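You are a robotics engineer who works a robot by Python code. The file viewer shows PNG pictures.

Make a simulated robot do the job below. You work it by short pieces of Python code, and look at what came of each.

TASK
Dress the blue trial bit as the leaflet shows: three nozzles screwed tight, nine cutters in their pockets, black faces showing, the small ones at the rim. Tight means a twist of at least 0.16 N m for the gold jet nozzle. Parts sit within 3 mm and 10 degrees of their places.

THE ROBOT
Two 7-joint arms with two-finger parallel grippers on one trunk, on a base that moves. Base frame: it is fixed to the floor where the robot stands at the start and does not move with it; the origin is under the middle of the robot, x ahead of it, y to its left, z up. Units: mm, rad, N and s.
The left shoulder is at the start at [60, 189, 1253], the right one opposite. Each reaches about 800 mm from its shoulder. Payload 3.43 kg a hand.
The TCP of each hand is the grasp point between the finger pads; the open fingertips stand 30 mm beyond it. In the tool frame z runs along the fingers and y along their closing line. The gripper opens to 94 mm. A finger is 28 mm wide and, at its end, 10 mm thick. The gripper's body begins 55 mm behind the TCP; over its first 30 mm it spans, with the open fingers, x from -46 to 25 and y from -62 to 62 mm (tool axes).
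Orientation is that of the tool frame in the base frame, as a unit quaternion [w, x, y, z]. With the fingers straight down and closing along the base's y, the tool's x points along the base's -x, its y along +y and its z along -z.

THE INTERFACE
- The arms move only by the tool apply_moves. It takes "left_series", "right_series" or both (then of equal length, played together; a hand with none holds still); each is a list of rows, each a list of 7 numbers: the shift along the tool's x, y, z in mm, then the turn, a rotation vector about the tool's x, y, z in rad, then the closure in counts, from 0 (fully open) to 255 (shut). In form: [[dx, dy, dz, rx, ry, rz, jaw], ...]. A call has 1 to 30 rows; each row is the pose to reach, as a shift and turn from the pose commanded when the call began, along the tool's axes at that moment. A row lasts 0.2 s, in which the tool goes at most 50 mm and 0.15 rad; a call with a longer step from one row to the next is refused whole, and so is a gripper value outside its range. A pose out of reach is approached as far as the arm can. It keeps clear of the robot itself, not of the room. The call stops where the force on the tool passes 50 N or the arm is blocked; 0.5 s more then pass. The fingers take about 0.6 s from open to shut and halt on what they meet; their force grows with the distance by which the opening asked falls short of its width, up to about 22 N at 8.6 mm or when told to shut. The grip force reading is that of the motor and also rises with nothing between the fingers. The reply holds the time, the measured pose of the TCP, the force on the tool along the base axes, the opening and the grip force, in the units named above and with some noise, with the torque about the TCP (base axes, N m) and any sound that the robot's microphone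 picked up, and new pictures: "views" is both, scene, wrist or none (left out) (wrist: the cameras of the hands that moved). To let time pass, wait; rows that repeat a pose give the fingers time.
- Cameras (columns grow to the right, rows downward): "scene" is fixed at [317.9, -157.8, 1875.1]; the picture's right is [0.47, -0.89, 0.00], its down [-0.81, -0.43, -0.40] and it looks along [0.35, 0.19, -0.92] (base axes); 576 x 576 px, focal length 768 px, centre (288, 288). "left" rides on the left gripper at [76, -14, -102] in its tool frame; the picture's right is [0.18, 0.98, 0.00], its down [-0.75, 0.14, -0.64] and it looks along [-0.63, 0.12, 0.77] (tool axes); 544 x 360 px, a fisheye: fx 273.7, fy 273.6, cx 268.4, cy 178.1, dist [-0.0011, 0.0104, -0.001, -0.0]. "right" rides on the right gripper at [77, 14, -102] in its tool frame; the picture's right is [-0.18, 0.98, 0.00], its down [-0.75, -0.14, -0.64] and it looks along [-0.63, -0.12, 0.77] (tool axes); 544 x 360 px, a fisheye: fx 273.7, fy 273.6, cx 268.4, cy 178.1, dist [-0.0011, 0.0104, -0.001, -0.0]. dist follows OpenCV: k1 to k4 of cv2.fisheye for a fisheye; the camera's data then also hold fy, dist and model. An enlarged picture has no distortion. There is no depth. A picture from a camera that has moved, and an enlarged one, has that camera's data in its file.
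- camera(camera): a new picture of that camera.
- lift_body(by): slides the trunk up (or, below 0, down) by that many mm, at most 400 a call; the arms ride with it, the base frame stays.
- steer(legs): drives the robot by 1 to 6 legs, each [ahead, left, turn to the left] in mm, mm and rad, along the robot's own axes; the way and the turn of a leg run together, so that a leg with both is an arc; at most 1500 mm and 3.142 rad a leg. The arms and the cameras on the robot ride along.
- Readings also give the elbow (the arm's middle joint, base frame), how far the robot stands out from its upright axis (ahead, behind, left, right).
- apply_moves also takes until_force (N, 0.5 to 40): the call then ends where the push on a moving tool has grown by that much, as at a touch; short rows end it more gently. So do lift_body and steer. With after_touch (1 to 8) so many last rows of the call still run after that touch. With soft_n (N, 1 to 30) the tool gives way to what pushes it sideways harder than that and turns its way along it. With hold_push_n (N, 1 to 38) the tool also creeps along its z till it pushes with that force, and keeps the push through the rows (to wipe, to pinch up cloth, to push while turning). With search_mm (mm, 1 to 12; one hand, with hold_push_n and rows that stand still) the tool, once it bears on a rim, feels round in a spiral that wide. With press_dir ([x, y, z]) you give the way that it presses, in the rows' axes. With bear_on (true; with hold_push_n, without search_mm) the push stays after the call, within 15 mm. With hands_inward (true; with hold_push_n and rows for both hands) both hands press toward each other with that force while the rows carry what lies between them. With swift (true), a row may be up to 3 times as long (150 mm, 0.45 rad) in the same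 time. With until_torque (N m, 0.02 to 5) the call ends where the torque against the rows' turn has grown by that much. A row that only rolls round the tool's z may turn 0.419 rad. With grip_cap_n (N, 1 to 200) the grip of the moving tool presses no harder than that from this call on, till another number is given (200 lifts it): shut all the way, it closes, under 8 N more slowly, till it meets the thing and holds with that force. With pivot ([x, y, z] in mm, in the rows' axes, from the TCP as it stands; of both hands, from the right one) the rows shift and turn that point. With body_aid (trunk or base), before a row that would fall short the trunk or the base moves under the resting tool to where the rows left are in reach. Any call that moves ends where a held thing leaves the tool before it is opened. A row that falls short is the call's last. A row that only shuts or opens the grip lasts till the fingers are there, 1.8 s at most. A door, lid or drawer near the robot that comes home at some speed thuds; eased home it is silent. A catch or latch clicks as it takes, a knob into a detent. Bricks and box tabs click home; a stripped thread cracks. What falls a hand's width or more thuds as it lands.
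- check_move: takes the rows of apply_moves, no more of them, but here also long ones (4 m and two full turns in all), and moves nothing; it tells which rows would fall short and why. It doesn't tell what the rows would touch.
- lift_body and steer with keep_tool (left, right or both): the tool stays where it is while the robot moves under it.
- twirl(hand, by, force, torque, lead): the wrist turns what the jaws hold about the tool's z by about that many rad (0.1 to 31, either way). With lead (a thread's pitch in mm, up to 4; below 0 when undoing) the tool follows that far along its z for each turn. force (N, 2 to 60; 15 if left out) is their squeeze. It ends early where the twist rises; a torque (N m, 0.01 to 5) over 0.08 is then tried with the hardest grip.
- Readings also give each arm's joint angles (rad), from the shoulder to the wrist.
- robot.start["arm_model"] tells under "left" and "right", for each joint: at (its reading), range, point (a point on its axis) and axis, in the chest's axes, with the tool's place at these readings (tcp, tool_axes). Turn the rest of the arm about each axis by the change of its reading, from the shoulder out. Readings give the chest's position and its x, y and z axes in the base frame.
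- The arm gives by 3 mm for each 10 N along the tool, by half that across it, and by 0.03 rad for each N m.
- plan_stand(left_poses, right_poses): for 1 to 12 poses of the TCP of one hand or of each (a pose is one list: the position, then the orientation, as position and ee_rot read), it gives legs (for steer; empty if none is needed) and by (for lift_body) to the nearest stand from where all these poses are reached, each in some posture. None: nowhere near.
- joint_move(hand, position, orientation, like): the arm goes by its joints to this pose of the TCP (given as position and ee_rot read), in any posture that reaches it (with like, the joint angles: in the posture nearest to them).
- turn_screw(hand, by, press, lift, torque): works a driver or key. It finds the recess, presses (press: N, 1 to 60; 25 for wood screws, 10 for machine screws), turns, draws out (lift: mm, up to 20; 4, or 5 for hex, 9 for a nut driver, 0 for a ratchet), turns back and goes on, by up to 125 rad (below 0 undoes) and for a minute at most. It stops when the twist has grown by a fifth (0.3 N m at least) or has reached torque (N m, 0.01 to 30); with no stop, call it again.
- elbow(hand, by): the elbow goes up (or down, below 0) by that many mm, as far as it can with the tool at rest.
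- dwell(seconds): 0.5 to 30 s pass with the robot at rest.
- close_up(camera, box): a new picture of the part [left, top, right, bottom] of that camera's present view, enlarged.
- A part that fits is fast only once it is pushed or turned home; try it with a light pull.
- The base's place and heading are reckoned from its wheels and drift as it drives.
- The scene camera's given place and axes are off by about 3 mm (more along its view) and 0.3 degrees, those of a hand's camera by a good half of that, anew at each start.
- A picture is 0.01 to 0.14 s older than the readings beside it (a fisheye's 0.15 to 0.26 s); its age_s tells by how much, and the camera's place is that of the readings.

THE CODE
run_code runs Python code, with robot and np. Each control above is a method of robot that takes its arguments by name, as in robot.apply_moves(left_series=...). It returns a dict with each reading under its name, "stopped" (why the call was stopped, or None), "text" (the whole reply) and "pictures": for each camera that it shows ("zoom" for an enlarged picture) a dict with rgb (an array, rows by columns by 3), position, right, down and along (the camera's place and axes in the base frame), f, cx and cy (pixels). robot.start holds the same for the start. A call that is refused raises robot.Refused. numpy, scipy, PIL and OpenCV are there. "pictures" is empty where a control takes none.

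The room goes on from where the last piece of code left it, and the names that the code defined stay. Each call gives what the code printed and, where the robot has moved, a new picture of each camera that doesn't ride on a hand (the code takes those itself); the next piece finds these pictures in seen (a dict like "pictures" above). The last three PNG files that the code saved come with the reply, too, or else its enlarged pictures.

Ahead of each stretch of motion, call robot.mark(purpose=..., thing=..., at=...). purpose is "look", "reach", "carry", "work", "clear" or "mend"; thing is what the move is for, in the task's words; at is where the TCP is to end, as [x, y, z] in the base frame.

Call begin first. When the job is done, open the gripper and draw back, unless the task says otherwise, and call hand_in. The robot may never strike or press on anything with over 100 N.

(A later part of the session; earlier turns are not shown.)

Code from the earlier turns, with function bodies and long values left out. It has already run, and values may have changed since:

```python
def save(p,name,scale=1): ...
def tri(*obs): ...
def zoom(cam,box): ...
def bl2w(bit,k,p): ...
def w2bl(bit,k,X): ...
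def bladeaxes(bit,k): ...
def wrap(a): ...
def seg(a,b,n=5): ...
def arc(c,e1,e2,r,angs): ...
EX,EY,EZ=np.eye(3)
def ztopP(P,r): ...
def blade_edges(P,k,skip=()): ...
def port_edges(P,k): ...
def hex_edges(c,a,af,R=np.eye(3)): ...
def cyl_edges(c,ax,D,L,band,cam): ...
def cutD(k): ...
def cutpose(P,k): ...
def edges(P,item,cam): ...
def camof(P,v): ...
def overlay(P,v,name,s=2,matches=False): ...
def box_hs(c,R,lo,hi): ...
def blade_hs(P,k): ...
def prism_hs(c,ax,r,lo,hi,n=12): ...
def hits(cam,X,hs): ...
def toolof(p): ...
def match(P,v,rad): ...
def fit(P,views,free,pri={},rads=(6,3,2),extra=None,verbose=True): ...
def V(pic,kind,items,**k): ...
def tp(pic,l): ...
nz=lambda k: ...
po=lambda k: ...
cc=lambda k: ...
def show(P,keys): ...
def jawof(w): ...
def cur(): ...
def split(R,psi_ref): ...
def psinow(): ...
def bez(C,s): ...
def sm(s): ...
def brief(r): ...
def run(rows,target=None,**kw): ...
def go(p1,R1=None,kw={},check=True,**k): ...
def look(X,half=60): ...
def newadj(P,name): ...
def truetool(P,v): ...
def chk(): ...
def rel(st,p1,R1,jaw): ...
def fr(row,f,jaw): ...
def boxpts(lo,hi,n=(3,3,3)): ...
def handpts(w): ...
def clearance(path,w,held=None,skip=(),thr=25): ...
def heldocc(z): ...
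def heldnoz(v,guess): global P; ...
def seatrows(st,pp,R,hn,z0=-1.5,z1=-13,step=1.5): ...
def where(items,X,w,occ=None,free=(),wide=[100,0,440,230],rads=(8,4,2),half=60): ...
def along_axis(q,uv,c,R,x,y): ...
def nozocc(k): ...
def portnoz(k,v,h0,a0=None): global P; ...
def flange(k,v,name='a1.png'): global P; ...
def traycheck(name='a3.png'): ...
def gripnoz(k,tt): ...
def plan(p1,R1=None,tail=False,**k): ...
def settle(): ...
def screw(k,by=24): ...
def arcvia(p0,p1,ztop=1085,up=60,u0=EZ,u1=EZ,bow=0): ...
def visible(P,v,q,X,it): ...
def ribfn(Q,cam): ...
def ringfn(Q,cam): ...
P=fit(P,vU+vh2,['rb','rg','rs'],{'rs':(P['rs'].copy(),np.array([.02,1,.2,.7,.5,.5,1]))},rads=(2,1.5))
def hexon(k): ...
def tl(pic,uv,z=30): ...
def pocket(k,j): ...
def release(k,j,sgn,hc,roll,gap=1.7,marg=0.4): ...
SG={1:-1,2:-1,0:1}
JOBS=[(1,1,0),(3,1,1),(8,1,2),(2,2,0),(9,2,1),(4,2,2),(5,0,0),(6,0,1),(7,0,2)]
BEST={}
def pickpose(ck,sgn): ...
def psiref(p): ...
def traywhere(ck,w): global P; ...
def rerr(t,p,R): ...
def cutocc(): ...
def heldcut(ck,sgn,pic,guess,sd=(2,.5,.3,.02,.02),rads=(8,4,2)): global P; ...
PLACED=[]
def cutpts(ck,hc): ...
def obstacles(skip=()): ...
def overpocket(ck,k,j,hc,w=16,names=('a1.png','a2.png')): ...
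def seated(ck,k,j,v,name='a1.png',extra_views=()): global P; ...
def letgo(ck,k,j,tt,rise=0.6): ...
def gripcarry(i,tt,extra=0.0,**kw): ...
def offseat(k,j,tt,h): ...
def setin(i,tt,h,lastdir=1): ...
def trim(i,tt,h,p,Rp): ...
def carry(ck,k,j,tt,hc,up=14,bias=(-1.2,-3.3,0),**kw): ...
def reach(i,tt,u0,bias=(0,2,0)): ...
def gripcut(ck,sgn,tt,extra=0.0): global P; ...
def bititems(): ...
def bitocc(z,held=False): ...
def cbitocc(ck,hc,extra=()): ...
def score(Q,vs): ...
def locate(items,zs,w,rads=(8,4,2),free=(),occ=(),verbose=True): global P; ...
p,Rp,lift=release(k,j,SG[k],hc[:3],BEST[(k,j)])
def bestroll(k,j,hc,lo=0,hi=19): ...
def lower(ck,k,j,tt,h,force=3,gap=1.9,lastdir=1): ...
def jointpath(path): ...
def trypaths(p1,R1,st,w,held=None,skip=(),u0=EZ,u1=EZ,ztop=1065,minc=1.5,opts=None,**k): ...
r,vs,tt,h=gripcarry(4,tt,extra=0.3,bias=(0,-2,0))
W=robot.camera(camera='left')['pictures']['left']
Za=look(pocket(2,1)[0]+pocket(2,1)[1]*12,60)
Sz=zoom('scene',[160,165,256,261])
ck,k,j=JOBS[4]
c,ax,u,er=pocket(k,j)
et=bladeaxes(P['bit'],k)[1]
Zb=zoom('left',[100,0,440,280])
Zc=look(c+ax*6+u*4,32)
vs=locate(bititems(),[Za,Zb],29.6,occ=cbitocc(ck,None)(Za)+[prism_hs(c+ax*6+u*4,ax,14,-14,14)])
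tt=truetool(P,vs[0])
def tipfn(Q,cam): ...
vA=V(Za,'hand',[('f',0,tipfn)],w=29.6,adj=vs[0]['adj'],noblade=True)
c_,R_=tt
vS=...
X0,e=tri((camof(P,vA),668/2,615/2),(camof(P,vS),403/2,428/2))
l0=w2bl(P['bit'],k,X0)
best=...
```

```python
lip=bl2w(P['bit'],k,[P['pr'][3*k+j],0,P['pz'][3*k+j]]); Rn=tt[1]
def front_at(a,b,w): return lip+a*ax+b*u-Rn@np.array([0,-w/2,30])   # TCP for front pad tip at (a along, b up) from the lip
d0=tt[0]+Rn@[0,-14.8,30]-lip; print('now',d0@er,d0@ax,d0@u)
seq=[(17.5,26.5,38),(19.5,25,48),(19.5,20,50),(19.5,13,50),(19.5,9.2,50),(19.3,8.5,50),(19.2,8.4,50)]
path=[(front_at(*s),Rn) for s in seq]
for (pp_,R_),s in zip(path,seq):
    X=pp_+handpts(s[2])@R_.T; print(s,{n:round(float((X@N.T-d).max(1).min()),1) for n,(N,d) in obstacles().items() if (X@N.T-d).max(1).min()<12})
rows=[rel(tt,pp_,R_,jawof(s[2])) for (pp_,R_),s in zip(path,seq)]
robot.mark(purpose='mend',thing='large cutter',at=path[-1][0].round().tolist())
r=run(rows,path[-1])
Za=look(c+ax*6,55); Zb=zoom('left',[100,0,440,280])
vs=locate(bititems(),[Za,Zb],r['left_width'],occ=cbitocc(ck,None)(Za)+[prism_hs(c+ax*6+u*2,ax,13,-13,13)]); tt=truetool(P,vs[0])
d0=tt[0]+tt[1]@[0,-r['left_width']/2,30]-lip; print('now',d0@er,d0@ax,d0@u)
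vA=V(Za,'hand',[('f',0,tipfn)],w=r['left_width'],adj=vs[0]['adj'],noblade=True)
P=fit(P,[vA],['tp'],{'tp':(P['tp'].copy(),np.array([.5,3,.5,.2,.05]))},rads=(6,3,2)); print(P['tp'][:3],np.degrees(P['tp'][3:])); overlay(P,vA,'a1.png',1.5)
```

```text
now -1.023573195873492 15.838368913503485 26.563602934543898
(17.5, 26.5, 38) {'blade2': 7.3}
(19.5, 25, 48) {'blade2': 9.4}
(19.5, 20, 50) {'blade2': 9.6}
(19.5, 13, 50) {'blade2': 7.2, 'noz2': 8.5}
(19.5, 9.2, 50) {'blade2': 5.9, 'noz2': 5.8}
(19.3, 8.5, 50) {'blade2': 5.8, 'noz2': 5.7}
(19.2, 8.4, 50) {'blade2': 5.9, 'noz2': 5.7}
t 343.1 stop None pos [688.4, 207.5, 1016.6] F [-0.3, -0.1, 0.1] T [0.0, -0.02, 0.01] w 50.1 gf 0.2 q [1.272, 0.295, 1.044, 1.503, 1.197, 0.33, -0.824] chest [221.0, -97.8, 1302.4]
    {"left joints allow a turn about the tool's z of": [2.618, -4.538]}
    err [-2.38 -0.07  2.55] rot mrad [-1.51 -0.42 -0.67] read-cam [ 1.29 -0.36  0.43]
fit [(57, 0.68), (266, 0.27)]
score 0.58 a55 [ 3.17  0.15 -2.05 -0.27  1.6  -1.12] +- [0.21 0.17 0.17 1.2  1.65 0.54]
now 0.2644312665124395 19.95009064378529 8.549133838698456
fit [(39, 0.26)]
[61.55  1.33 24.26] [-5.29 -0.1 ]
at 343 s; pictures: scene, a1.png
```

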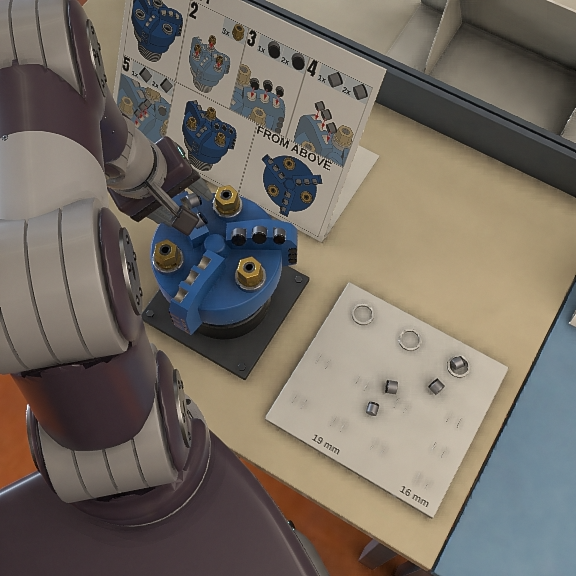

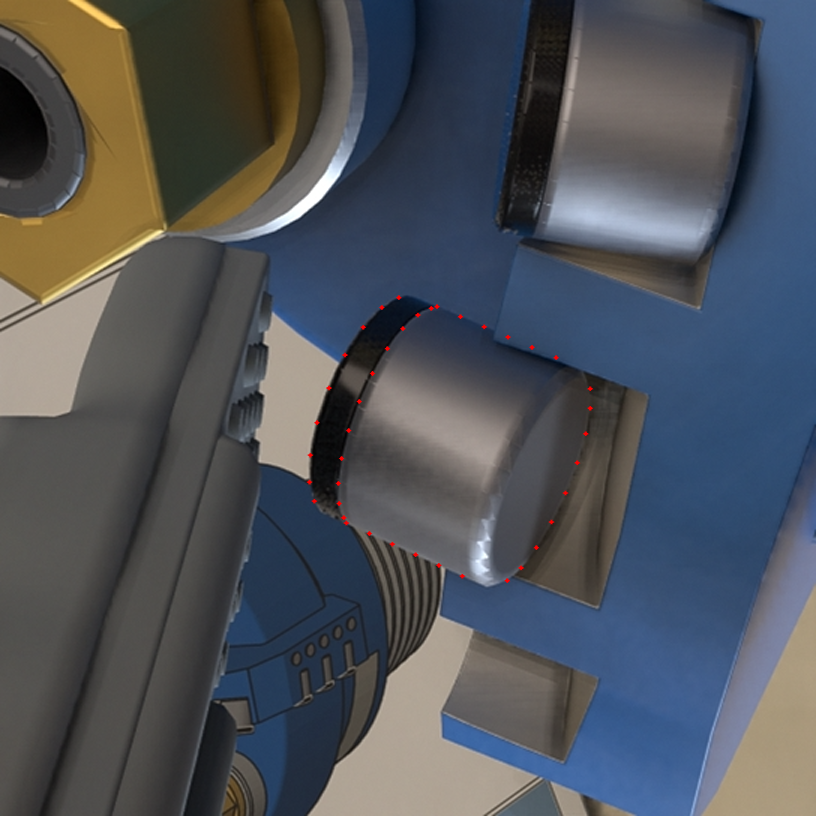

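```python
w=50; seq=[(18,8.5),(16,8.6),(14.7,9.7),(13.3,10.8),(11.9,11.9),(10.5,12.8),(9.2,13.4),(8.2,13.6),(7.3,13.6),(6.6,13.6)]
Rn=tt[1]
rows=[rel(tt,front_at(a,b,w),Rn,jawof(w)) for a,b in seq]
robot.mark(purpose='mend',thing='large cutter',at=front_at(6.6,13.6,w).round().tolist())
r=run(rows,until_force=3.5)
Za=look(c+ax*3,50); Zb=zoom('left',[100,0,440,280])
vs=locate(bititems(),[Za,Zb],r['left_width'],occ=cbitocc(ck,None)(Za)+[prism_hs(c+ax*3+u*1,ax,12,-12,12)]); tt=truetool(P,vs[0])
d0=tt[0]+tt[1]@[0,-r['left_width']/2,30]-lip; print('now',d0@er,d0@ax,d0@u)
b=seated(ck,k,j,vs[0])
```

```text
t 345.9 stop stopped in row 10 (left hand): the force on the tool changed by as much as was asked; the commanded pose now lies on the row's line, as far along as the tool got pos [677.8, 214.5, 1015.6] F [1.3, -0.6, -0.1] T [-0.02, -0.02, -0.01] w 49.9 gf 0.2 q [1.312, 0.279, 1.061, 1.504, 1.187, 0.34, -0.853] chest [221.0, -97.9, 1302.4]
    {"left joints allow a turn about the tool's z of": [2.618, -4.538], 'stopped in row 10 (left hand)': "the force on the tool changed by as much as was asked; the commanded pose now lies on the row's line, as far along as the tool got"}
fit [(55, 0.6), (265, 0.29)]
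score 0.61 a56 [ 2.18 -0.18 -2.33  0.02  0.11 -2.16] +- [0.2  0.18 0.2  1.21 1.65 0.5 ]
now 0.7888045737251753 6.531914930582575 12.697333877254849
seat error radial/along/up [0.01 0.01 0.39] tilt deg [-0.13  0.36] score 21.6
at 346 s; pictures: scene, a1.png
```

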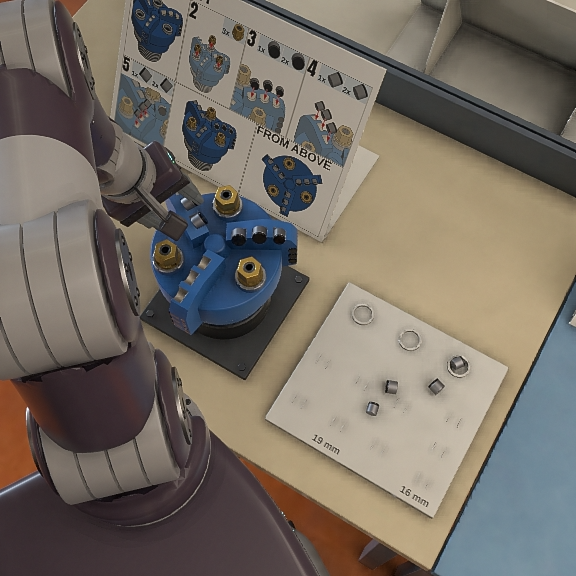

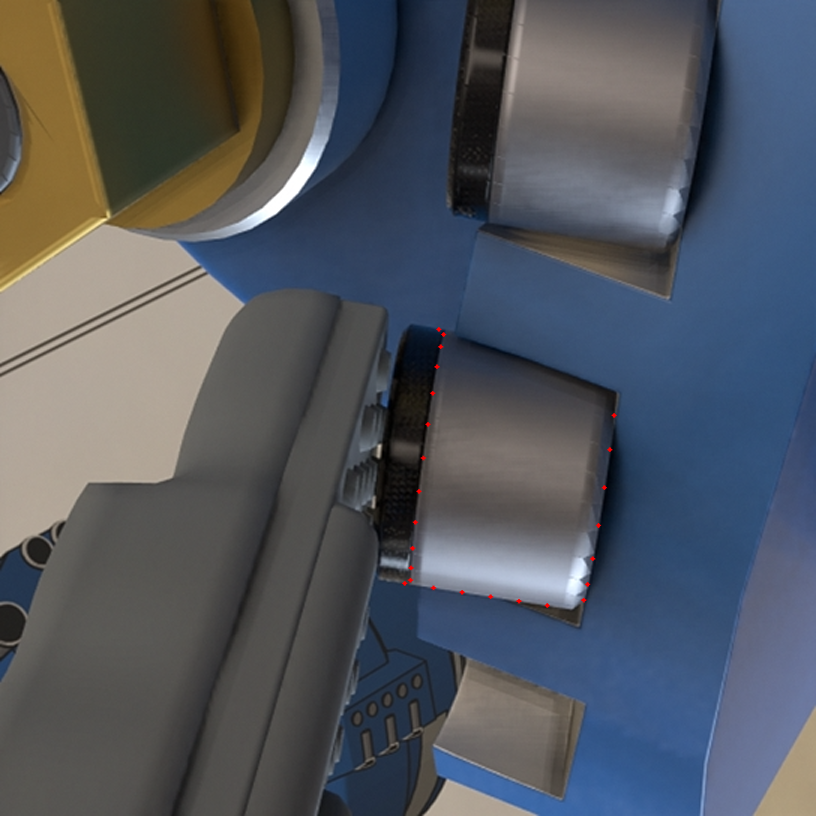

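```python
Rn=tt[1]; seq=[(8,12.9,50),(10,15,50),(11,20,49),(11,26,44),(11,28,40),(11,28.3,38)]
robot.mark(purpose='clear',thing='large cutter',at=front_at(11,28,38).round().tolist())
r=run([rel(tt,front_at(a,b,w),Rn,jawof(w)) for a,b,w in seq])
PLACED.append((2,1))
Za=look(c,45); Zb=zoom('left',[100,0,440,280])
vs=locate(bititems(),[Za,Zb],r['left_width'],occ=cbitocc(ck,None)(Za)); tt=truetool(P,vs[0])
b=seated(ck,k,j,vs[0])
```

```text
t 347.8 stop None pos [680.3, 211.7, 1032.8] F [0.8, -0.2, -0.1] T [0.02, -0.04, -0.01] w 37.7 gf 0.1 q [1.3, 0.244, 1.012, 1.569, 1.152, 0.342, -0.801] chest [220.9, -97.7, 1302.4]
    {"left joints allow a turn about the tool's z of": [2.618, -4.363]}
fit [(76, 0.45), (310, 0.26)]
score 0.61 a57 [ 2.16 -0.38 -3.1   3.26  0.03 -0.4 ] +- [0.24 0.21 0.18 1.29 1.72 0.52]
seat error radial/along/up [-0.01  0.24  0.12] tilt deg [-0.56  0.67] score 27.5
at 348 s; pictures: scene, a1.png
```

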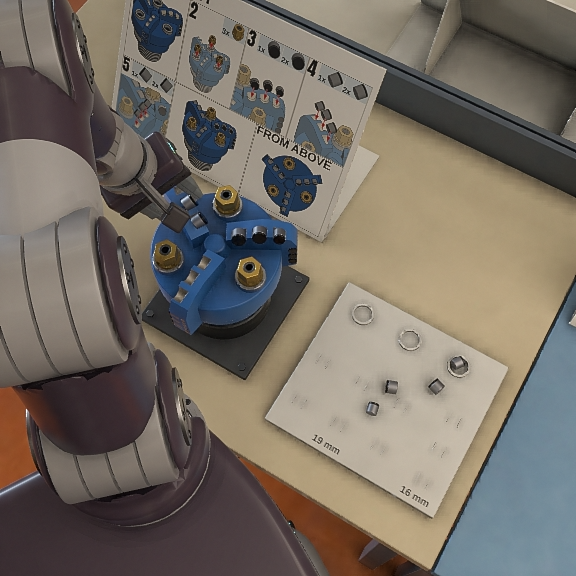

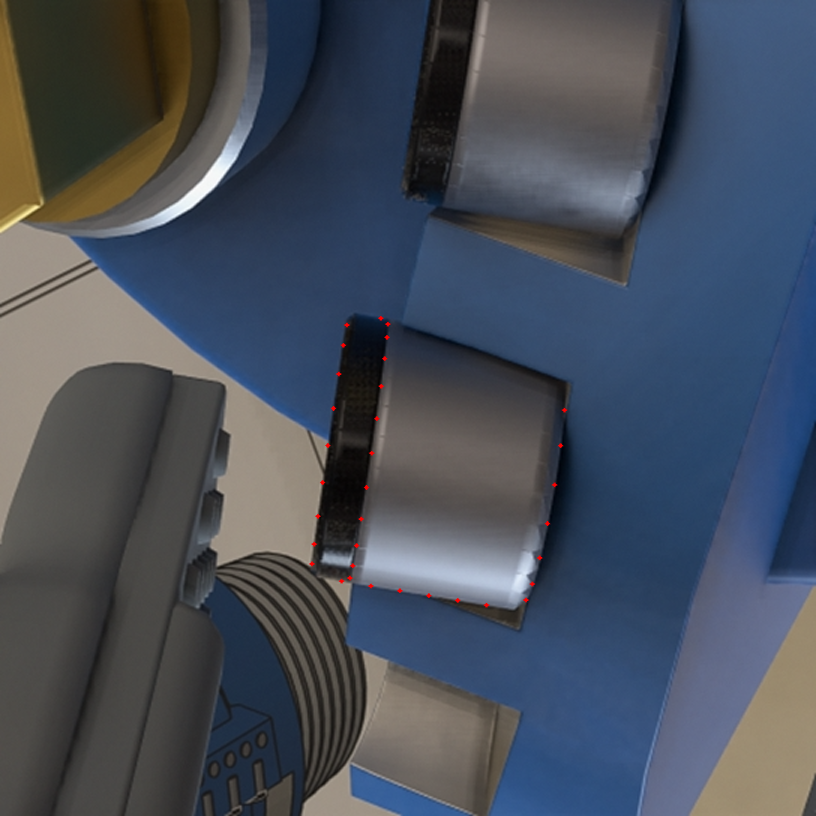

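```python
def okrel(j,d,lift,r):
    lo,hi={0:(-0.9,0.45),1:(-0.55,0.5),2:(-0.45,0.9)}[j]
    return lo<d[0]<hi and 0.5<d[1]<2.7 and d[2]<lift+1.2 and r['left_width']>13
def setin(i,tt,h):
    ck,k,j=JOBS[i]
    r,p,Rp=lower(ck,k,j,tt,h,gap=1.7)
    vs,t2,h=overpocket(ck,k,j,h,names=('a2.png',None)); rerr(t2,p,Rp); d=offseat(k,j,t2,h); lift=(p+Rp@h[:3]-pocket(k,j)[0])@pocket(k,j)[2]
    globals().update(tt=t2,h=h,p=p,Rp=Rp)
    if okrel(j,d,lift,r): return letgo(ck,k,j,t2)
    print('NOT released'); return r,vs,t2
def trim(i,tt,h,p,Rp,gain=1.0):
    ck,k,j=JOBS[i]; u=pocket(k,j)[2]; hh=max((tt[0]-p)@u,0); e=p-tt[0]; e=e-(e@u)*u; p2=p+(gain-1)*e-0.3*u
    r=run([rel(tt,p2+u*(hh*0.7+0.3),tt[1],255),rel(tt,p2+u*hh*0.2,tt[1],255),rel(tt,p2,tt[1],255)],(p,Rp),until_force=4)
    vs,t2,h=overpocket(ck,k,j,h,names=('a2.png',None)); rerr(t2,p,Rp); d=offseat(k,j,t2,h); lift=(p+Rp@h[:3]-pocket(k,j)[0])@u
    globals().update(tt=t2,h=h)
    if okrel(j,d,lift,r): return letgo(ck,k,j,t2)
    print('NOT released'); return r,vs,t2
r,vs,tt=reach(5,tt,pocket(2,1)[2],bias=(1.5,2.5,0))
```

```text
tray match {'c4': 0.68, 'c5': 0.95, 'c6': 0.76, 'c7': 0.78}
clear (rows 20): {'blade2': (13.9, 0.0), 'c4': (12.0, 17.0)}
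bow 100 (0.1, 0.6) min|q6| 0.18 dq 0.51 end [ 0.01  1.4   0.15  1.25 -0.    0.33  1.49]
t 352.6 stop None pos [741.6, -209.2, 850.0] F [-1.1, 0.3, -0.3] T [0.04, 0.0, 0.0] w 30.4 gf 0.1 q [0.009, 1.442, 0.038, 1.353, 0.007, 0.304, 1.48] chest [222.5, -99.0, 1301.9]
    {"left joints allow a turn about the tool's z of": [4.363, -1.571]}
    err [-3.4  -2.3   6.36] rot mrad [-1.88 -2.21 -6.47] read-cam [ 1.07 -0.55 -1.65]
fit [(204, 0.27), (22, 0.42)]
score 0.63 a58 [ 2.07 -1.99 -5.72  0.52  3.26  0.13] +- [0.42 0.28 0.3  1.92 2.26 0.9 ]
fit [(40, 0.51)]
moved by [0.06 0.04] 1.1
true-target [-0.17 -1.73  0.56] [-1.37  1.05 -6.34]
at 353 s; pictures: scene, a1.png, a2.png
```

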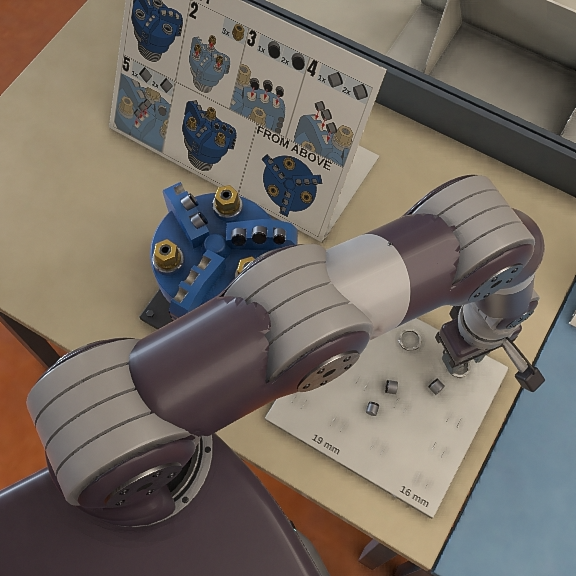

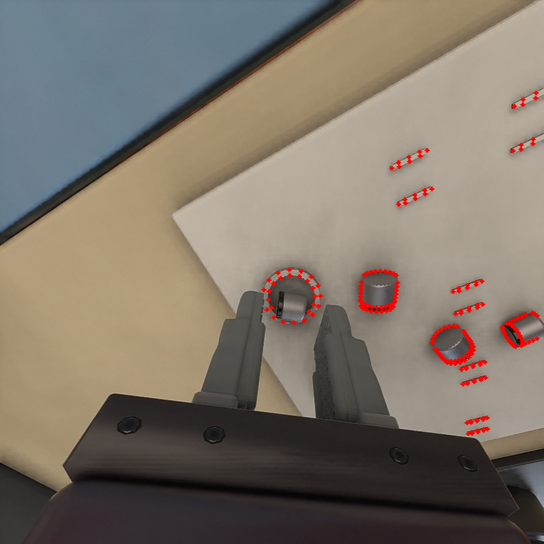

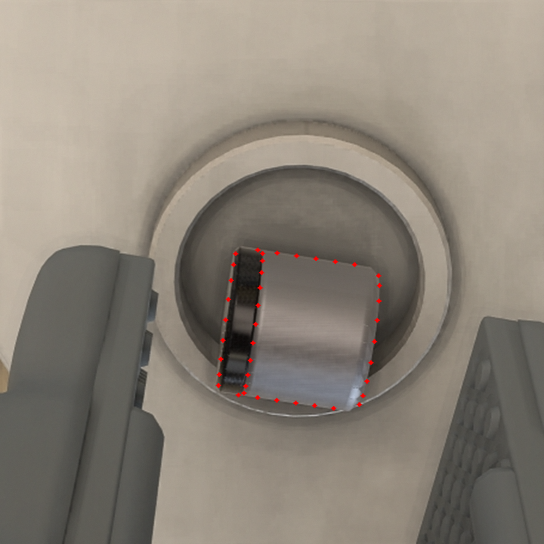

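```python
BEST[(2,2)]=np.radians(15)
r,vs,tt,h=gripcarry(5,tt,extra=-0.1,bias=(-0.5,-3.5,0))
```

```text
t 354.3 stop None pos [743.3, -206.9, 833.7] F [0.1, 0.2, 0.7] T [-0.01, 0.02, -0.02] w 15.0 gf 22.6 q [0.014, 1.499, 0.035, 1.293, 0.007, 0.316, 1.499] chest [222.5, -99.0, 1301.9]
    {'left_mean force': [-0.13, -0.11, 0.06], 'right_mean force': [0.32, 0.17, -0.18], "left joints allow a turn about the tool's z of": [4.538, -1.396]}
    err [-0.32  1.81  4.57] rot mrad [-0.35  3.39  0.12] read-cam [1.14 0.1  0.74]
fit [(196, 0.25)]
score 0.69 a59 [ 1.55 -1.55 -3.94  1.45  1.84 -0.56] +- [0.5  0.3  0.42 2.2  2.94 1.32]
true-target [1.07 0.39 0.68] [ 1.1   5.23 -0.44]
expected [ 0.87  0.47 33.78]
fit [(18, 0.2)]
in hand [ 1.17  0.34 33.52] axis tilt deg [-0.62  0.31]
overlap 4.481515767708757
lift 7.1
clear (rows 20): {'blade2': (5.6, 19.0), 'tray': (8.5, 0.0), 'cut21': (10.8, 19.0)}
bow 20 (0.12, 0.9) min|q6| 0.29 dq 0.3 end [ 1.35  0.82  0.28  1.6   0.61  0.73 -0.33]
t 359.3 stop None pos [702.0, 238.8, 1034.3] F [0.6, 0.4, 0.2] T [0.02, 0.03, -0.03] w 15.0 gf 21.8 q [1.358, 0.817, 0.298, 1.602, 0.628, 0.714, -0.354] chest [221.9, -97.4, 1305.5]
    {"left joints allow a turn about the tool's z of": [2.618, -3.316]}
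    err [-5.87  1.48  0.83] rot mrad [-0.54 -6.35  5.19] read-cam [ 0.69 -0.75 -0.22]
fit [(29, 0.29), (254, 0.27)]
score 0.66 a60 [ 2.6   1.95 -2.25  3.63 -1.8  -0.05] +- [0.38 0.37 0.19 2.11 2.2  0.72]
fit [(20, 0.23)]
in hand [ 1.18  0.37 33.42] axis tilt deg [-0.01  0.18]
cutter off seat: radial -1.33 along -1.57 up 21.04
true-target [-3.57  0.34 -1.24] [ 3.08 -8.16  5.13]
at 359 s; pictures: scene, a1.png, a2.png
```

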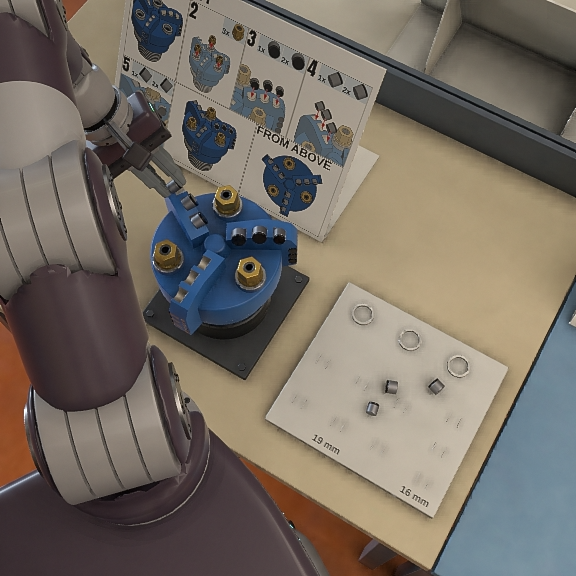

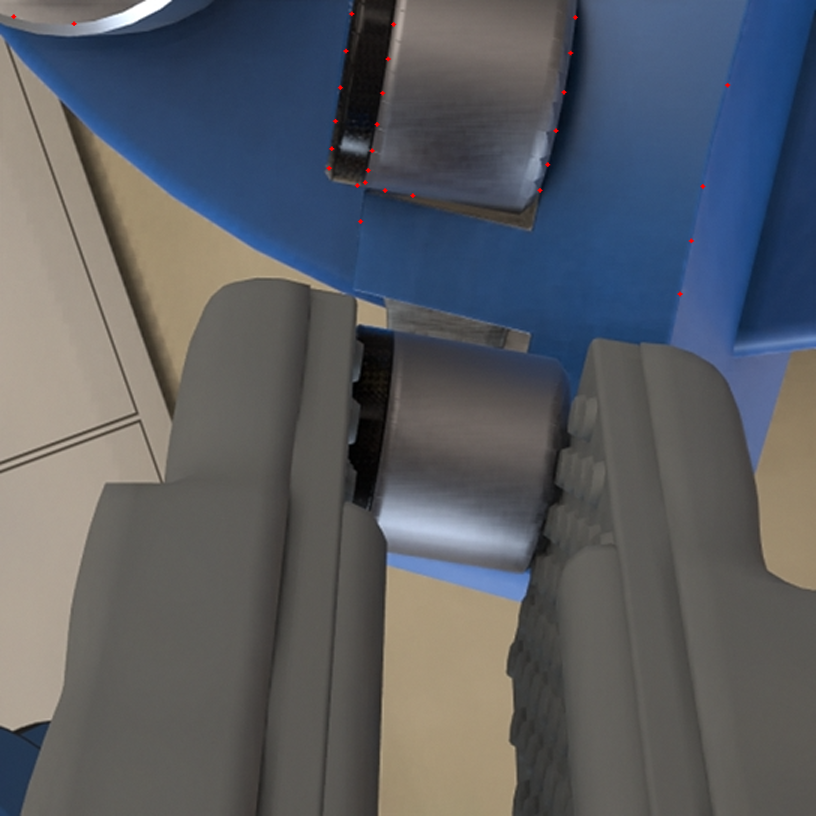

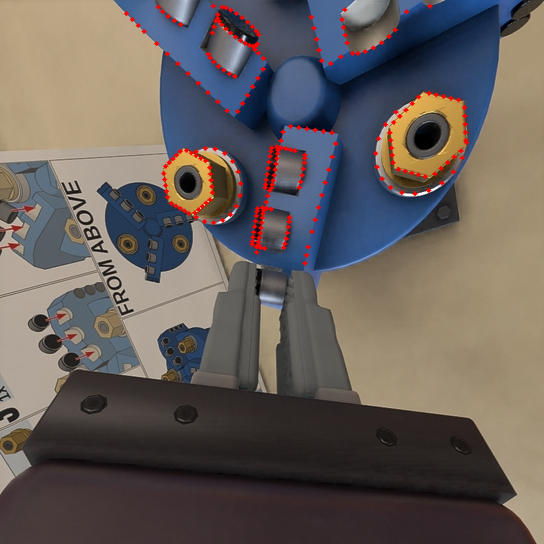

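```python
r,vs,tt=setin(5,tt,h)
```

```text
lift 7.2
t 361.8 stop stopped in row 8 (left hand): the force on the tool changed by as much as was asked; the commanded pose now lies on the row's line, as far along as the tool got pos [709.8, 236.4, 1022.4] F [-0.5, 0.3, 0.2] T [0.02, 0.02, 0.05] w 15.0 gf 21.7 q [1.339, 0.86, 0.293, 1.56, 0.62, 0.721, -0.333] chest [221.8, -97.5, 1305.5]
    {"left joints allow a turn about the tool's z of": [2.618, -3.316], 'stopped in row 8 (left hand)': "the force on the tool changed by as much as was asked; the commanded pose now lies on the row's line, as far along as the tool got"}
    err [-2.95 -1.27  2.75] rot mrad [-5.65  3.64 -4.11] read-cam [ 1.01 -1.31 -0.91]
fit [(29, 0.19), (241, 0.44)]
score 0.62 a61 [ 2.52  0.48 -2.29  3.91 -0.93  0.64] +- [0.31 0.32 0.14 1.87 1.91 0.72]
fit [(20, 0.15)]
in hand [ 1.19  0.4  33.37] axis tilt deg [0.11 0.05]
cutter off seat: radial -0.56 along 1.70 up 7.90
true-target [-0.34 -0.3   0.6 ] [-1.74  2.72 -3.47]
NOT released
at 362 s; pictures: scene, a2.png
```

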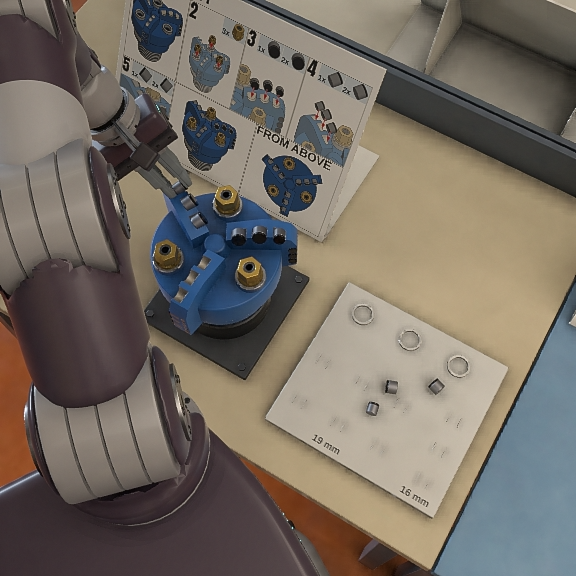

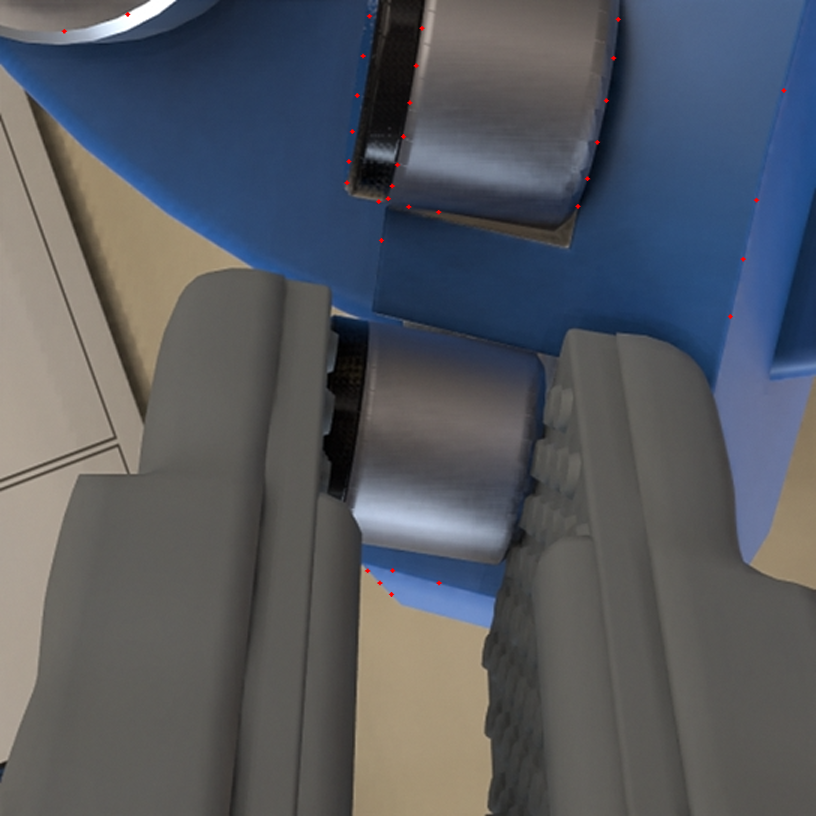

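```python
er=pocket(2,2)[3]; u=pocket(2,2)[2]
r,vs,tt=trim(5,tt,h,p+0.3*er+0.3*u,Rp)
```

```text
t 362.6 stop None pos [709.8, 236.4, 1022.4] F [-0.2, -0.2, 2.1] T [-0.04, 0.03, -0.01] w 15.0 gf 22.4 q [1.34, 0.864, 0.291, 1.559, 0.62, 0.723, -0.333] chest [221.6, -97.8, 1305.6]
    {"left joints allow a turn about the tool's z of": [2.618, -3.316]}
    err [-3.06 -1.52  2.43] rot mrad [-7.01  3.89 -3.76] read-cam [ 1.05 -1.37 -0.86]
fit [(27, 0.22), (242, 0.47)]
score 0.62 a62 [ 2.49  0.36 -2.32  4.69 -1.45  0.4 ] +- [0.32 0.33 0.14 1.95 1.99 0.74]
fit [(20, 0.17)]
in hand [ 1.22  0.4  33.31] axis tilt deg [0.15 0.07]
cutter off seat: radial -0.57 along 1.70 up 7.94
true-target [-0.41 -0.59  0.29] [-2.31  2.45 -3.36]
NOT released
at 363 s; pictures: scene, a2.png
```

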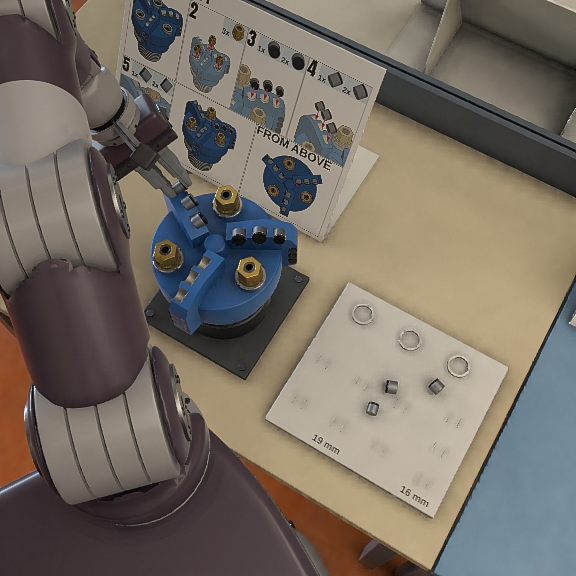

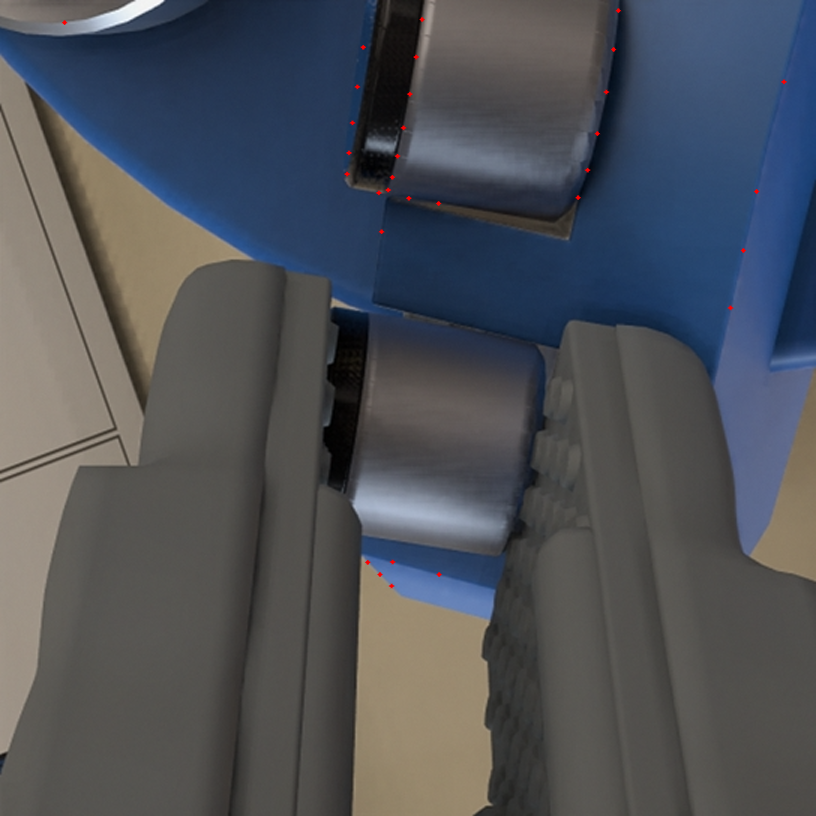

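```python
r=run([rel(tt,tt[0]+1.1*u+0.2*er,tt[1],255),rel(tt,tt[0]+1.3*u+0.3*er,tt[1],255),rel(tt,tt[0]+1.3*u+0.35*er,tt[1],255)])
ck,k,j=JOBS[5]
vs,tt,h=overpocket(ck,k,j,h,names=('a2.png',None)); d=offseat(k,j,tt,h)
if -0.35<d[0]<0.9 and 0.8<d[1]<3 and d[2]<9.2: r,vs,tt=letgo(ck,k,j,tt,rise=0.5)
else: print('NOT released')
```

```text
t 363.3 stop None pos [712.0, 237.3, 1023.1] F [0.5, 0.4, 0.1] T [-0.02, -0.01, 0.01] w 15.0 gf 21.5 q [1.339, 0.864, 0.291, 1.557, 0.62, 0.723, -0.332] chest [222.0, -97.4, 1305.5]
    {"left joints allow a turn about the tool's z of": [2.618, -3.316]}
fit [(23, 0.2), (228, 0.46)]
score 0.61 a63 [ 2.67  0.73 -3.03  4.06 -1.37  0.41] +- [0.33 0.33 0.16 1.99 2.04 0.74]
fit [(20, 0.18)]
in hand [ 1.3   0.36 33.23] axis tilt deg [0.15 0.13]
cutter off seat: radial 0.80 along 2.04 up 7.59
t 365.6 stop None pos [707.5, 239.8, 1030.7] F [-0.4, 0.4, 0.0] T [0.01, 0.02, 0.0] w 30.0 gf 0.2 q [1.347, 0.84, 0.291, 1.573, 0.614, 0.728, -0.335] chest [221.9, -97.4, 1305.5]
    {"left joints allow a turn about the tool's z of": [2.618, -3.316]}
fit [(54, 0.79), (282, 0.4)]
score 0.56 a64 [ 2.11  1.09 -2.85  2.19 -0.73 -0.02] +- [0.34 0.36 0.14 2.04 1.97 0.74]
seat error radial/along/up [-0.01  0.05 -0.11] tilt deg [-0.18 -1.33] score 17.3
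at 366 s; pictures: scene, a2.png, a1.png
```

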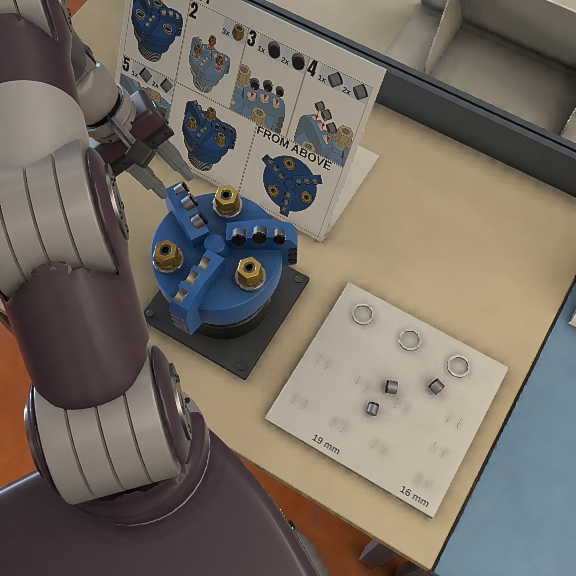

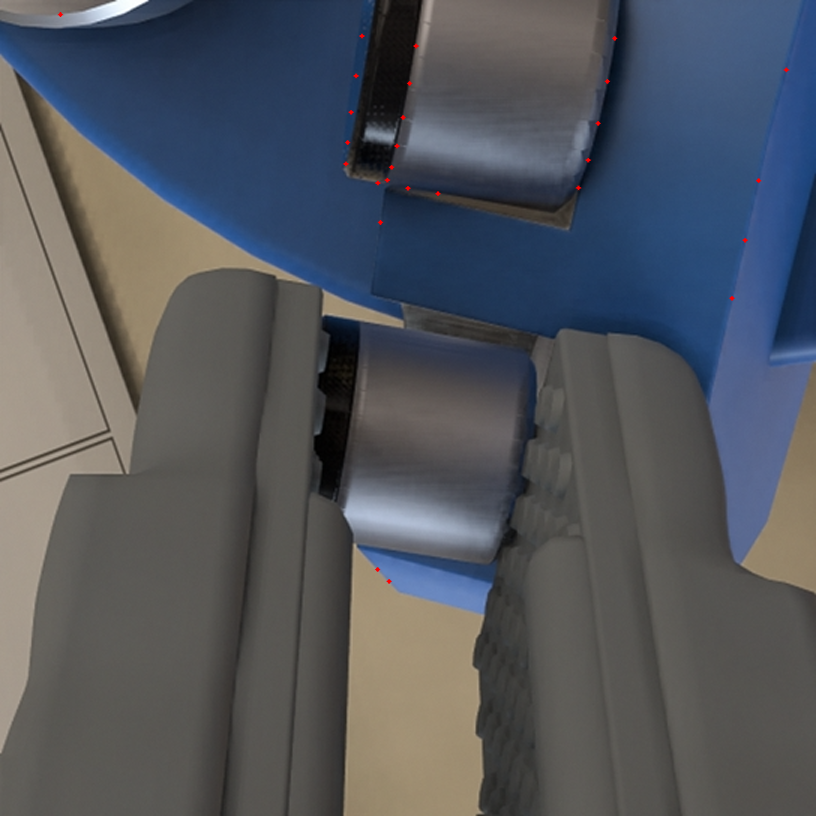

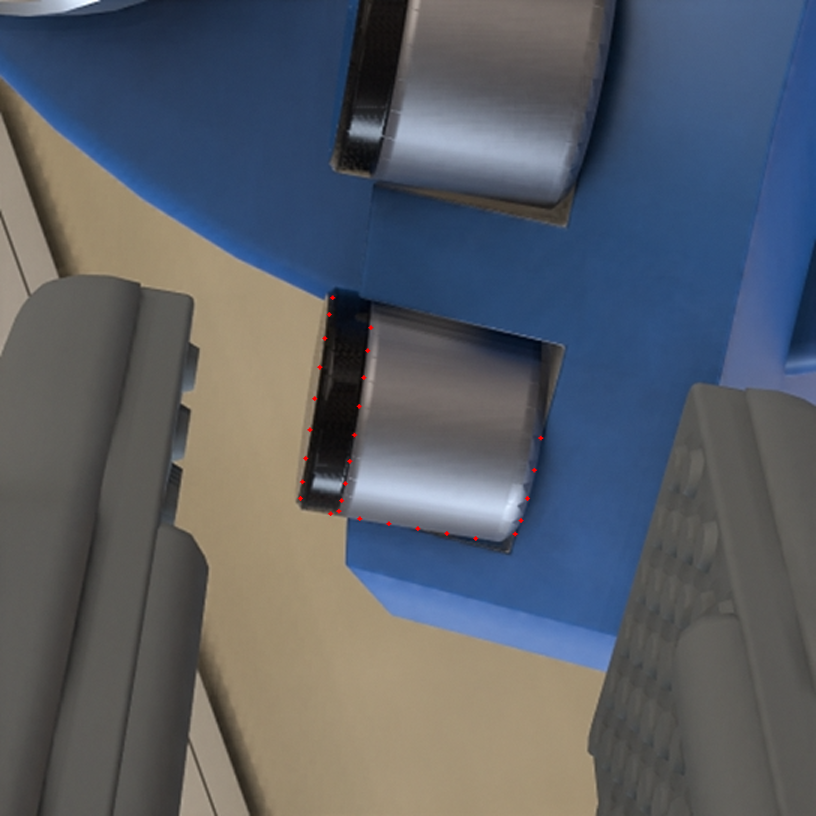

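```python
def lower(ck,k,j,tt,h,force=3,gap=1.7):
    p,R,lift=release(k,j,SG[k],h[:3],BEST[(k,j)],gap=gap); c,ax,u,er=pocket(k,j); p=p+er*(-0.2,0,0.2)[j]; h0=(tt[0]-p)@u
    end=0.9 if j==2 else 0.3
    hs=[x for x in (h0-2.5,(h0-2.5+6)/2) if x>6.5]+[x for x in(6,4,end+1.9,end+0.7,end+0.1) if x<h0-0.5]+[end]
    rows=[rel(tt,p+u*x,R,255) for x in hs]; rows[0][3:6]=[0.5*v for v in rows[0][3:6]]
    t=robot.check_move(left_series=rows)['text']; assert t.startswith('every'),t
    print('lift',round(lift,1)); return run(rows,(p,R),until_force=force),p,R
def okrel(j,d,lift,r):
    lo,hi={0:(-0.9,0.45),1:(-0.55,0.5),2:(-0.45,0.9)}[j]
    return lo<d[0]<hi and 0.5<d[1]<2.8 and d[2]<lift+1.7 and r['left_width']>13
r,vs,tt=reach(6,tt,pocket(2,2)[2],bias=(1.0,2.5,0))
```

```text
tray match {'c5': 0.95, 'c6': 0.76, 'c7': 0.8}
clear (rows 22): {'blade2': (14.9, 0.0), 'c5': (12.0, 19.0)}
bow 20 (0.12, 0.9) min|q6| 0.18 dq 0.2 end [-0.03  1.32  0.2   1.48 -0.    0.15  0.24]
t 370.7 stop None pos [694.8, -197.0, 852.9] F [0.4, 0.5, 0.6] T [0.0, 0.05, 0.02] w 30.0 gf 0.0 q [-0.024, 1.309, 0.202, 1.48, 0.061, 0.148, 0.178] chest [222.4, -98.9, 1304.6]
    {"left joints allow a turn about the tool's z of": [3.142, -2.793]}
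    err [-2.46 -2.23  6.03] rot mrad [-7.24  3.81  4.12] read-cam [ 2.28 -1.29 -1.42]
fit [(203, 0.2), (6, 1.2)]
score 0.7 a65 [ 1.26 -3.11 -4.49 -0.25  1.22 -0.01] +- [0.34 0.33 0.2  1.74 1.93 0.98]
fit [(41, 0.35)]
moved by [-0.09 -0.06] 0.3
true-target [-0.32 -2.87  1.45] [-7.48  5.03  4.11]
at 371 s; pictures: scene, a1.png, a2.png
```

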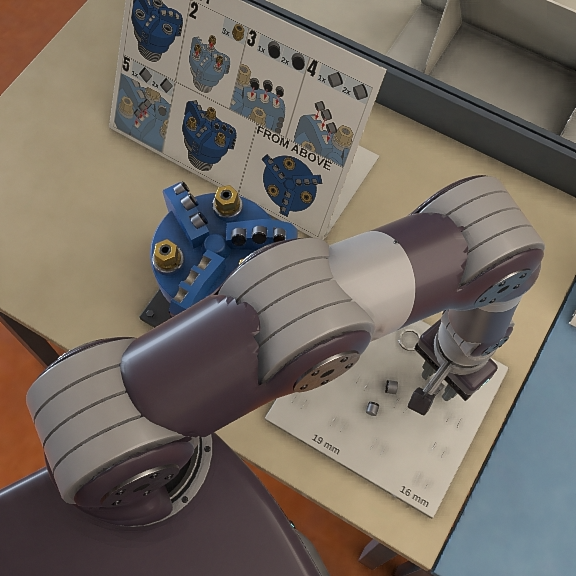

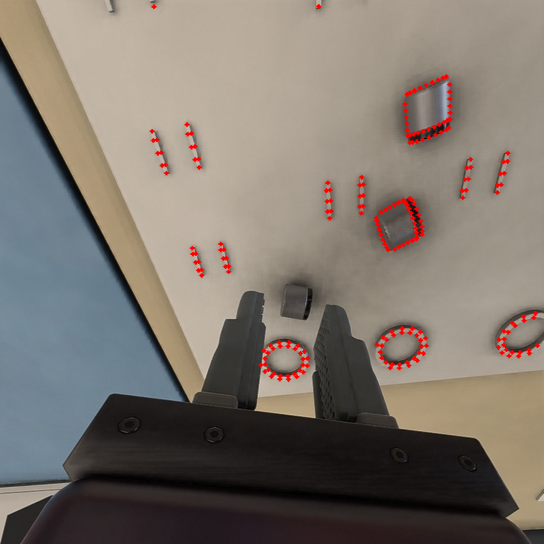

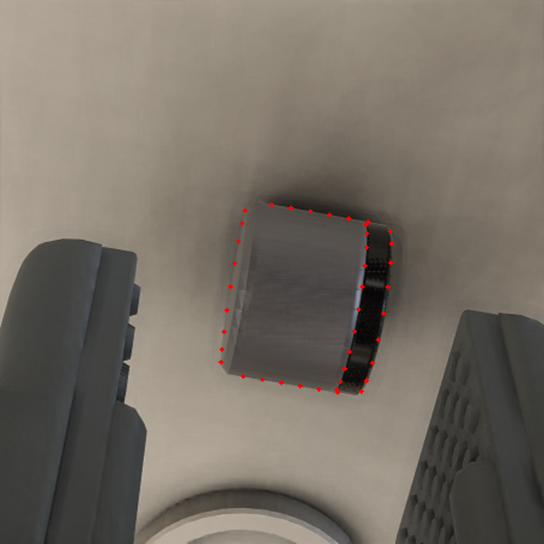

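```python
r,vs,tt,h=gripcarry(6,tt,extra=0.0,bias=(0,-3.5,0))
```

```text
t 372.6 stop None pos [693.7, -192.5, 835.8] F [-0.7, 1.0, 0.7] T [0.0, 0.02, 0.03] w 15.2 gf 21.9 q [-0.017, 1.363, 0.208, 1.431, 0.096, 0.138, 0.136] chest [222.4, -98.8, 1304.6]
    {'left_mean force': [-0.28, -0.17, 0.06], 'right_mean force': [0.02, 0.14, 0.01], "left joints allow a turn about the tool's z of": [3.142, -2.793]}
    err [-0.95  3.61  4.79] rot mrad [-11.41   3.81   1.06] read-cam [ 0.76 -0.07 -0.28]
fit [(194, 0.22)]
score 0.67 a66 [ 1.26 -1.73 -4.98  0.44  2.34 -0.95] +- [0.31 0.32 0.19 1.98 2.04 1.02]
true-target [ 0.05  1.86 -0.37] [-10.96   6.15   0.13]
expected [-0.68 -1.33 34.15]
fit [(21, 0.24)]
in hand [-0.4   0.12 33.95] axis tilt deg [-0.01  0.21]
overlap 5.547972400177642
lift 6.4
clear (rows 17): {'blade0': (5.2, 14.0), 'tray': (8.5, 0.0), 'noz1': (12.6, 13.0)}
bow 20 (0.12, 0.9) min|q6| 0.23 dq 0.14 end [ 0.66  0.67  0.33  2.04 -0.88  0.49  0.77]
t 376.8 stop None pos [644.1, 123.0, 1036.8] F [-0.6, 0.4, -0.4] T [-0.07, 0.02, 0.0] w 15.2 gf 21.5 q [0.661, 0.663, 0.328, 2.037, -0.89, 0.487, 0.784] chest [222.6, -98.1, 1306.9]
    {"left joints allow a turn about the tool's z of": [3.84, -2.443]}
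    err [-0.73  0.74  4.68] rot mrad [ 4.9  -3.75 -7.35] read-cam [ 0.88 -1.94 -0.04]
fit [(22, 0.25), (155, 0.43)]
score 0.6 a67 [ 1.71 -0.93 -2.26 -0.19 -0.12 -0.83] +- [0.42 0.29 0.29 1.77 2.49 1.15]
fit [(21, 0.08)]
in hand [-0.41  0.09 33.91] axis tilt deg [-0.08  0.14]
cutter off seat: radial -1.42 along -0.78 up 23.93
true-target [ 1.04 -3.75  2.41] [ 4.72 -3.87 -8.19]
at 377 s; pictures: scene, a1.png, a2.png
```

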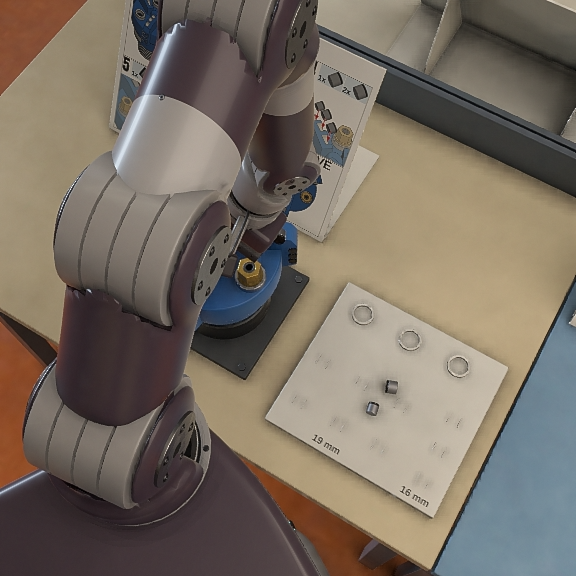

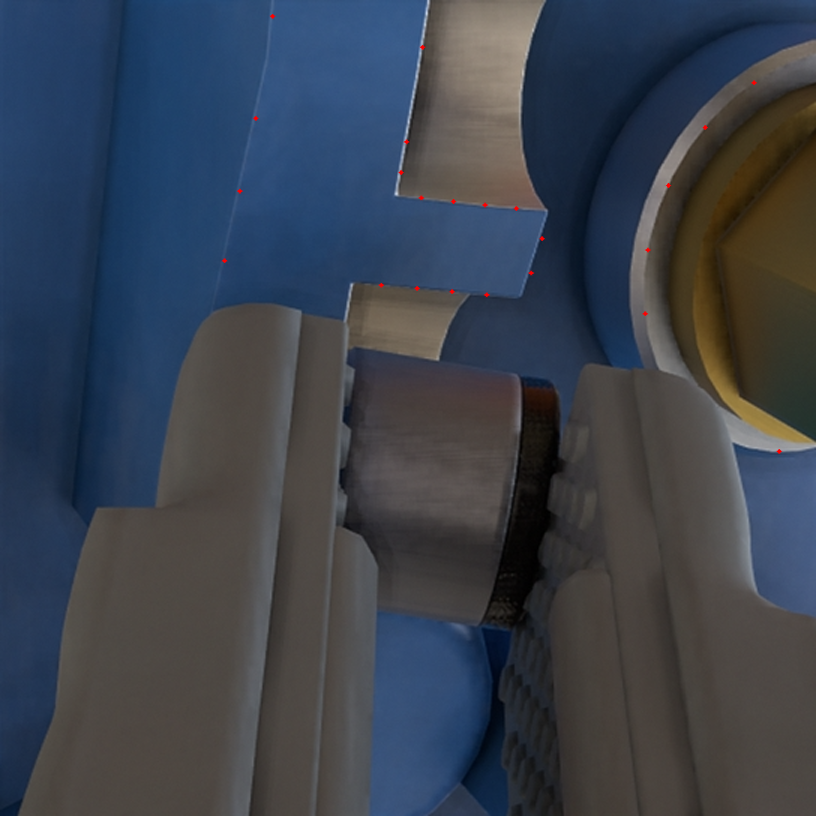

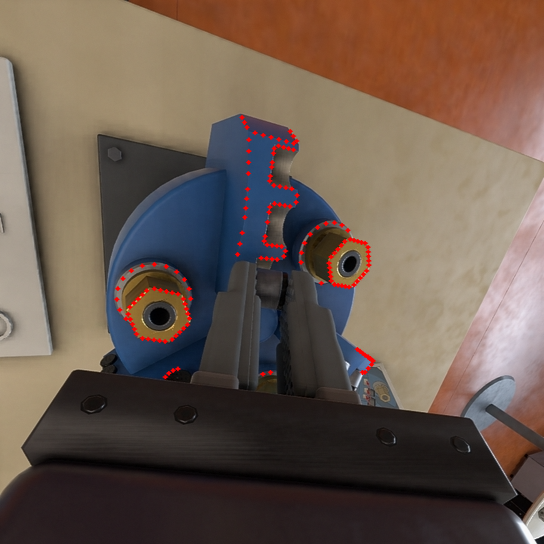

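```python
r,vs,tt=setin(6,tt,h)
```

```text
lift 6.4
t 378.6 stop None pos [642.5, 131.9, 1021.4] F [0.8, 0.3, -0.3] T [-0.01, -0.01, 0.0] w 15.2 gf 21.7 q [0.691, 0.7, 0.356, 1.997, -0.939, 0.471, 0.817] chest [222.7, -98.0, 1306.9]
    {"left joints allow a turn about the tool's z of": [3.84, -2.443]}
    err [-1.42  1.09  2.89] rot mrad [ 3.32 -0.13  0.96] read-cam [-0.41 -1.71 -0.47]
fit [(17, 0.24), (149, 0.47)]
score 0.61 a68 [ 1.33 -0.69 -2.26 -0.23 -0.71  1.3 ] +- [0.43 0.26 0.24 1.69 2.67 1.16]
fit [(21, 0.22)]
in hand [-0.44  0.12 33.89] axis tilt deg [-0.1   0.08]
cutter off seat: radial -0.12 along 2.45 up 6.88
true-target [-0.08  0.44  0.65] [ 3.09 -0.84  2.26]
t 380.5 stop None pos [642.8, 129.8, 1029.3] F [0.0, 0.4, -0.4] T [0.02, -0.01, -0.01] w 30.6 gf 0.0 q [0.684, 0.684, 0.339, 2.014, -0.902, 0.482, 0.784] chest [222.6, -98.1, 1306.9]
    {"left joints allow a turn about the tool's z of": [3.84, -2.443]}
fit [(41, 0.34), (179, 0.47)]
score 0.57 a69 [ 1.69  0.89 -3.3  -1.29 -2.7  -0.62] +- [0.39 0.26 0.25 1.59 2.31 1.25]
seat error radial/along/up [ 0.26  0.17 -0.16] tilt deg [0.47 0.46] score 16.7
at 381 s; pictures: scene, a2.png, a1.png
```

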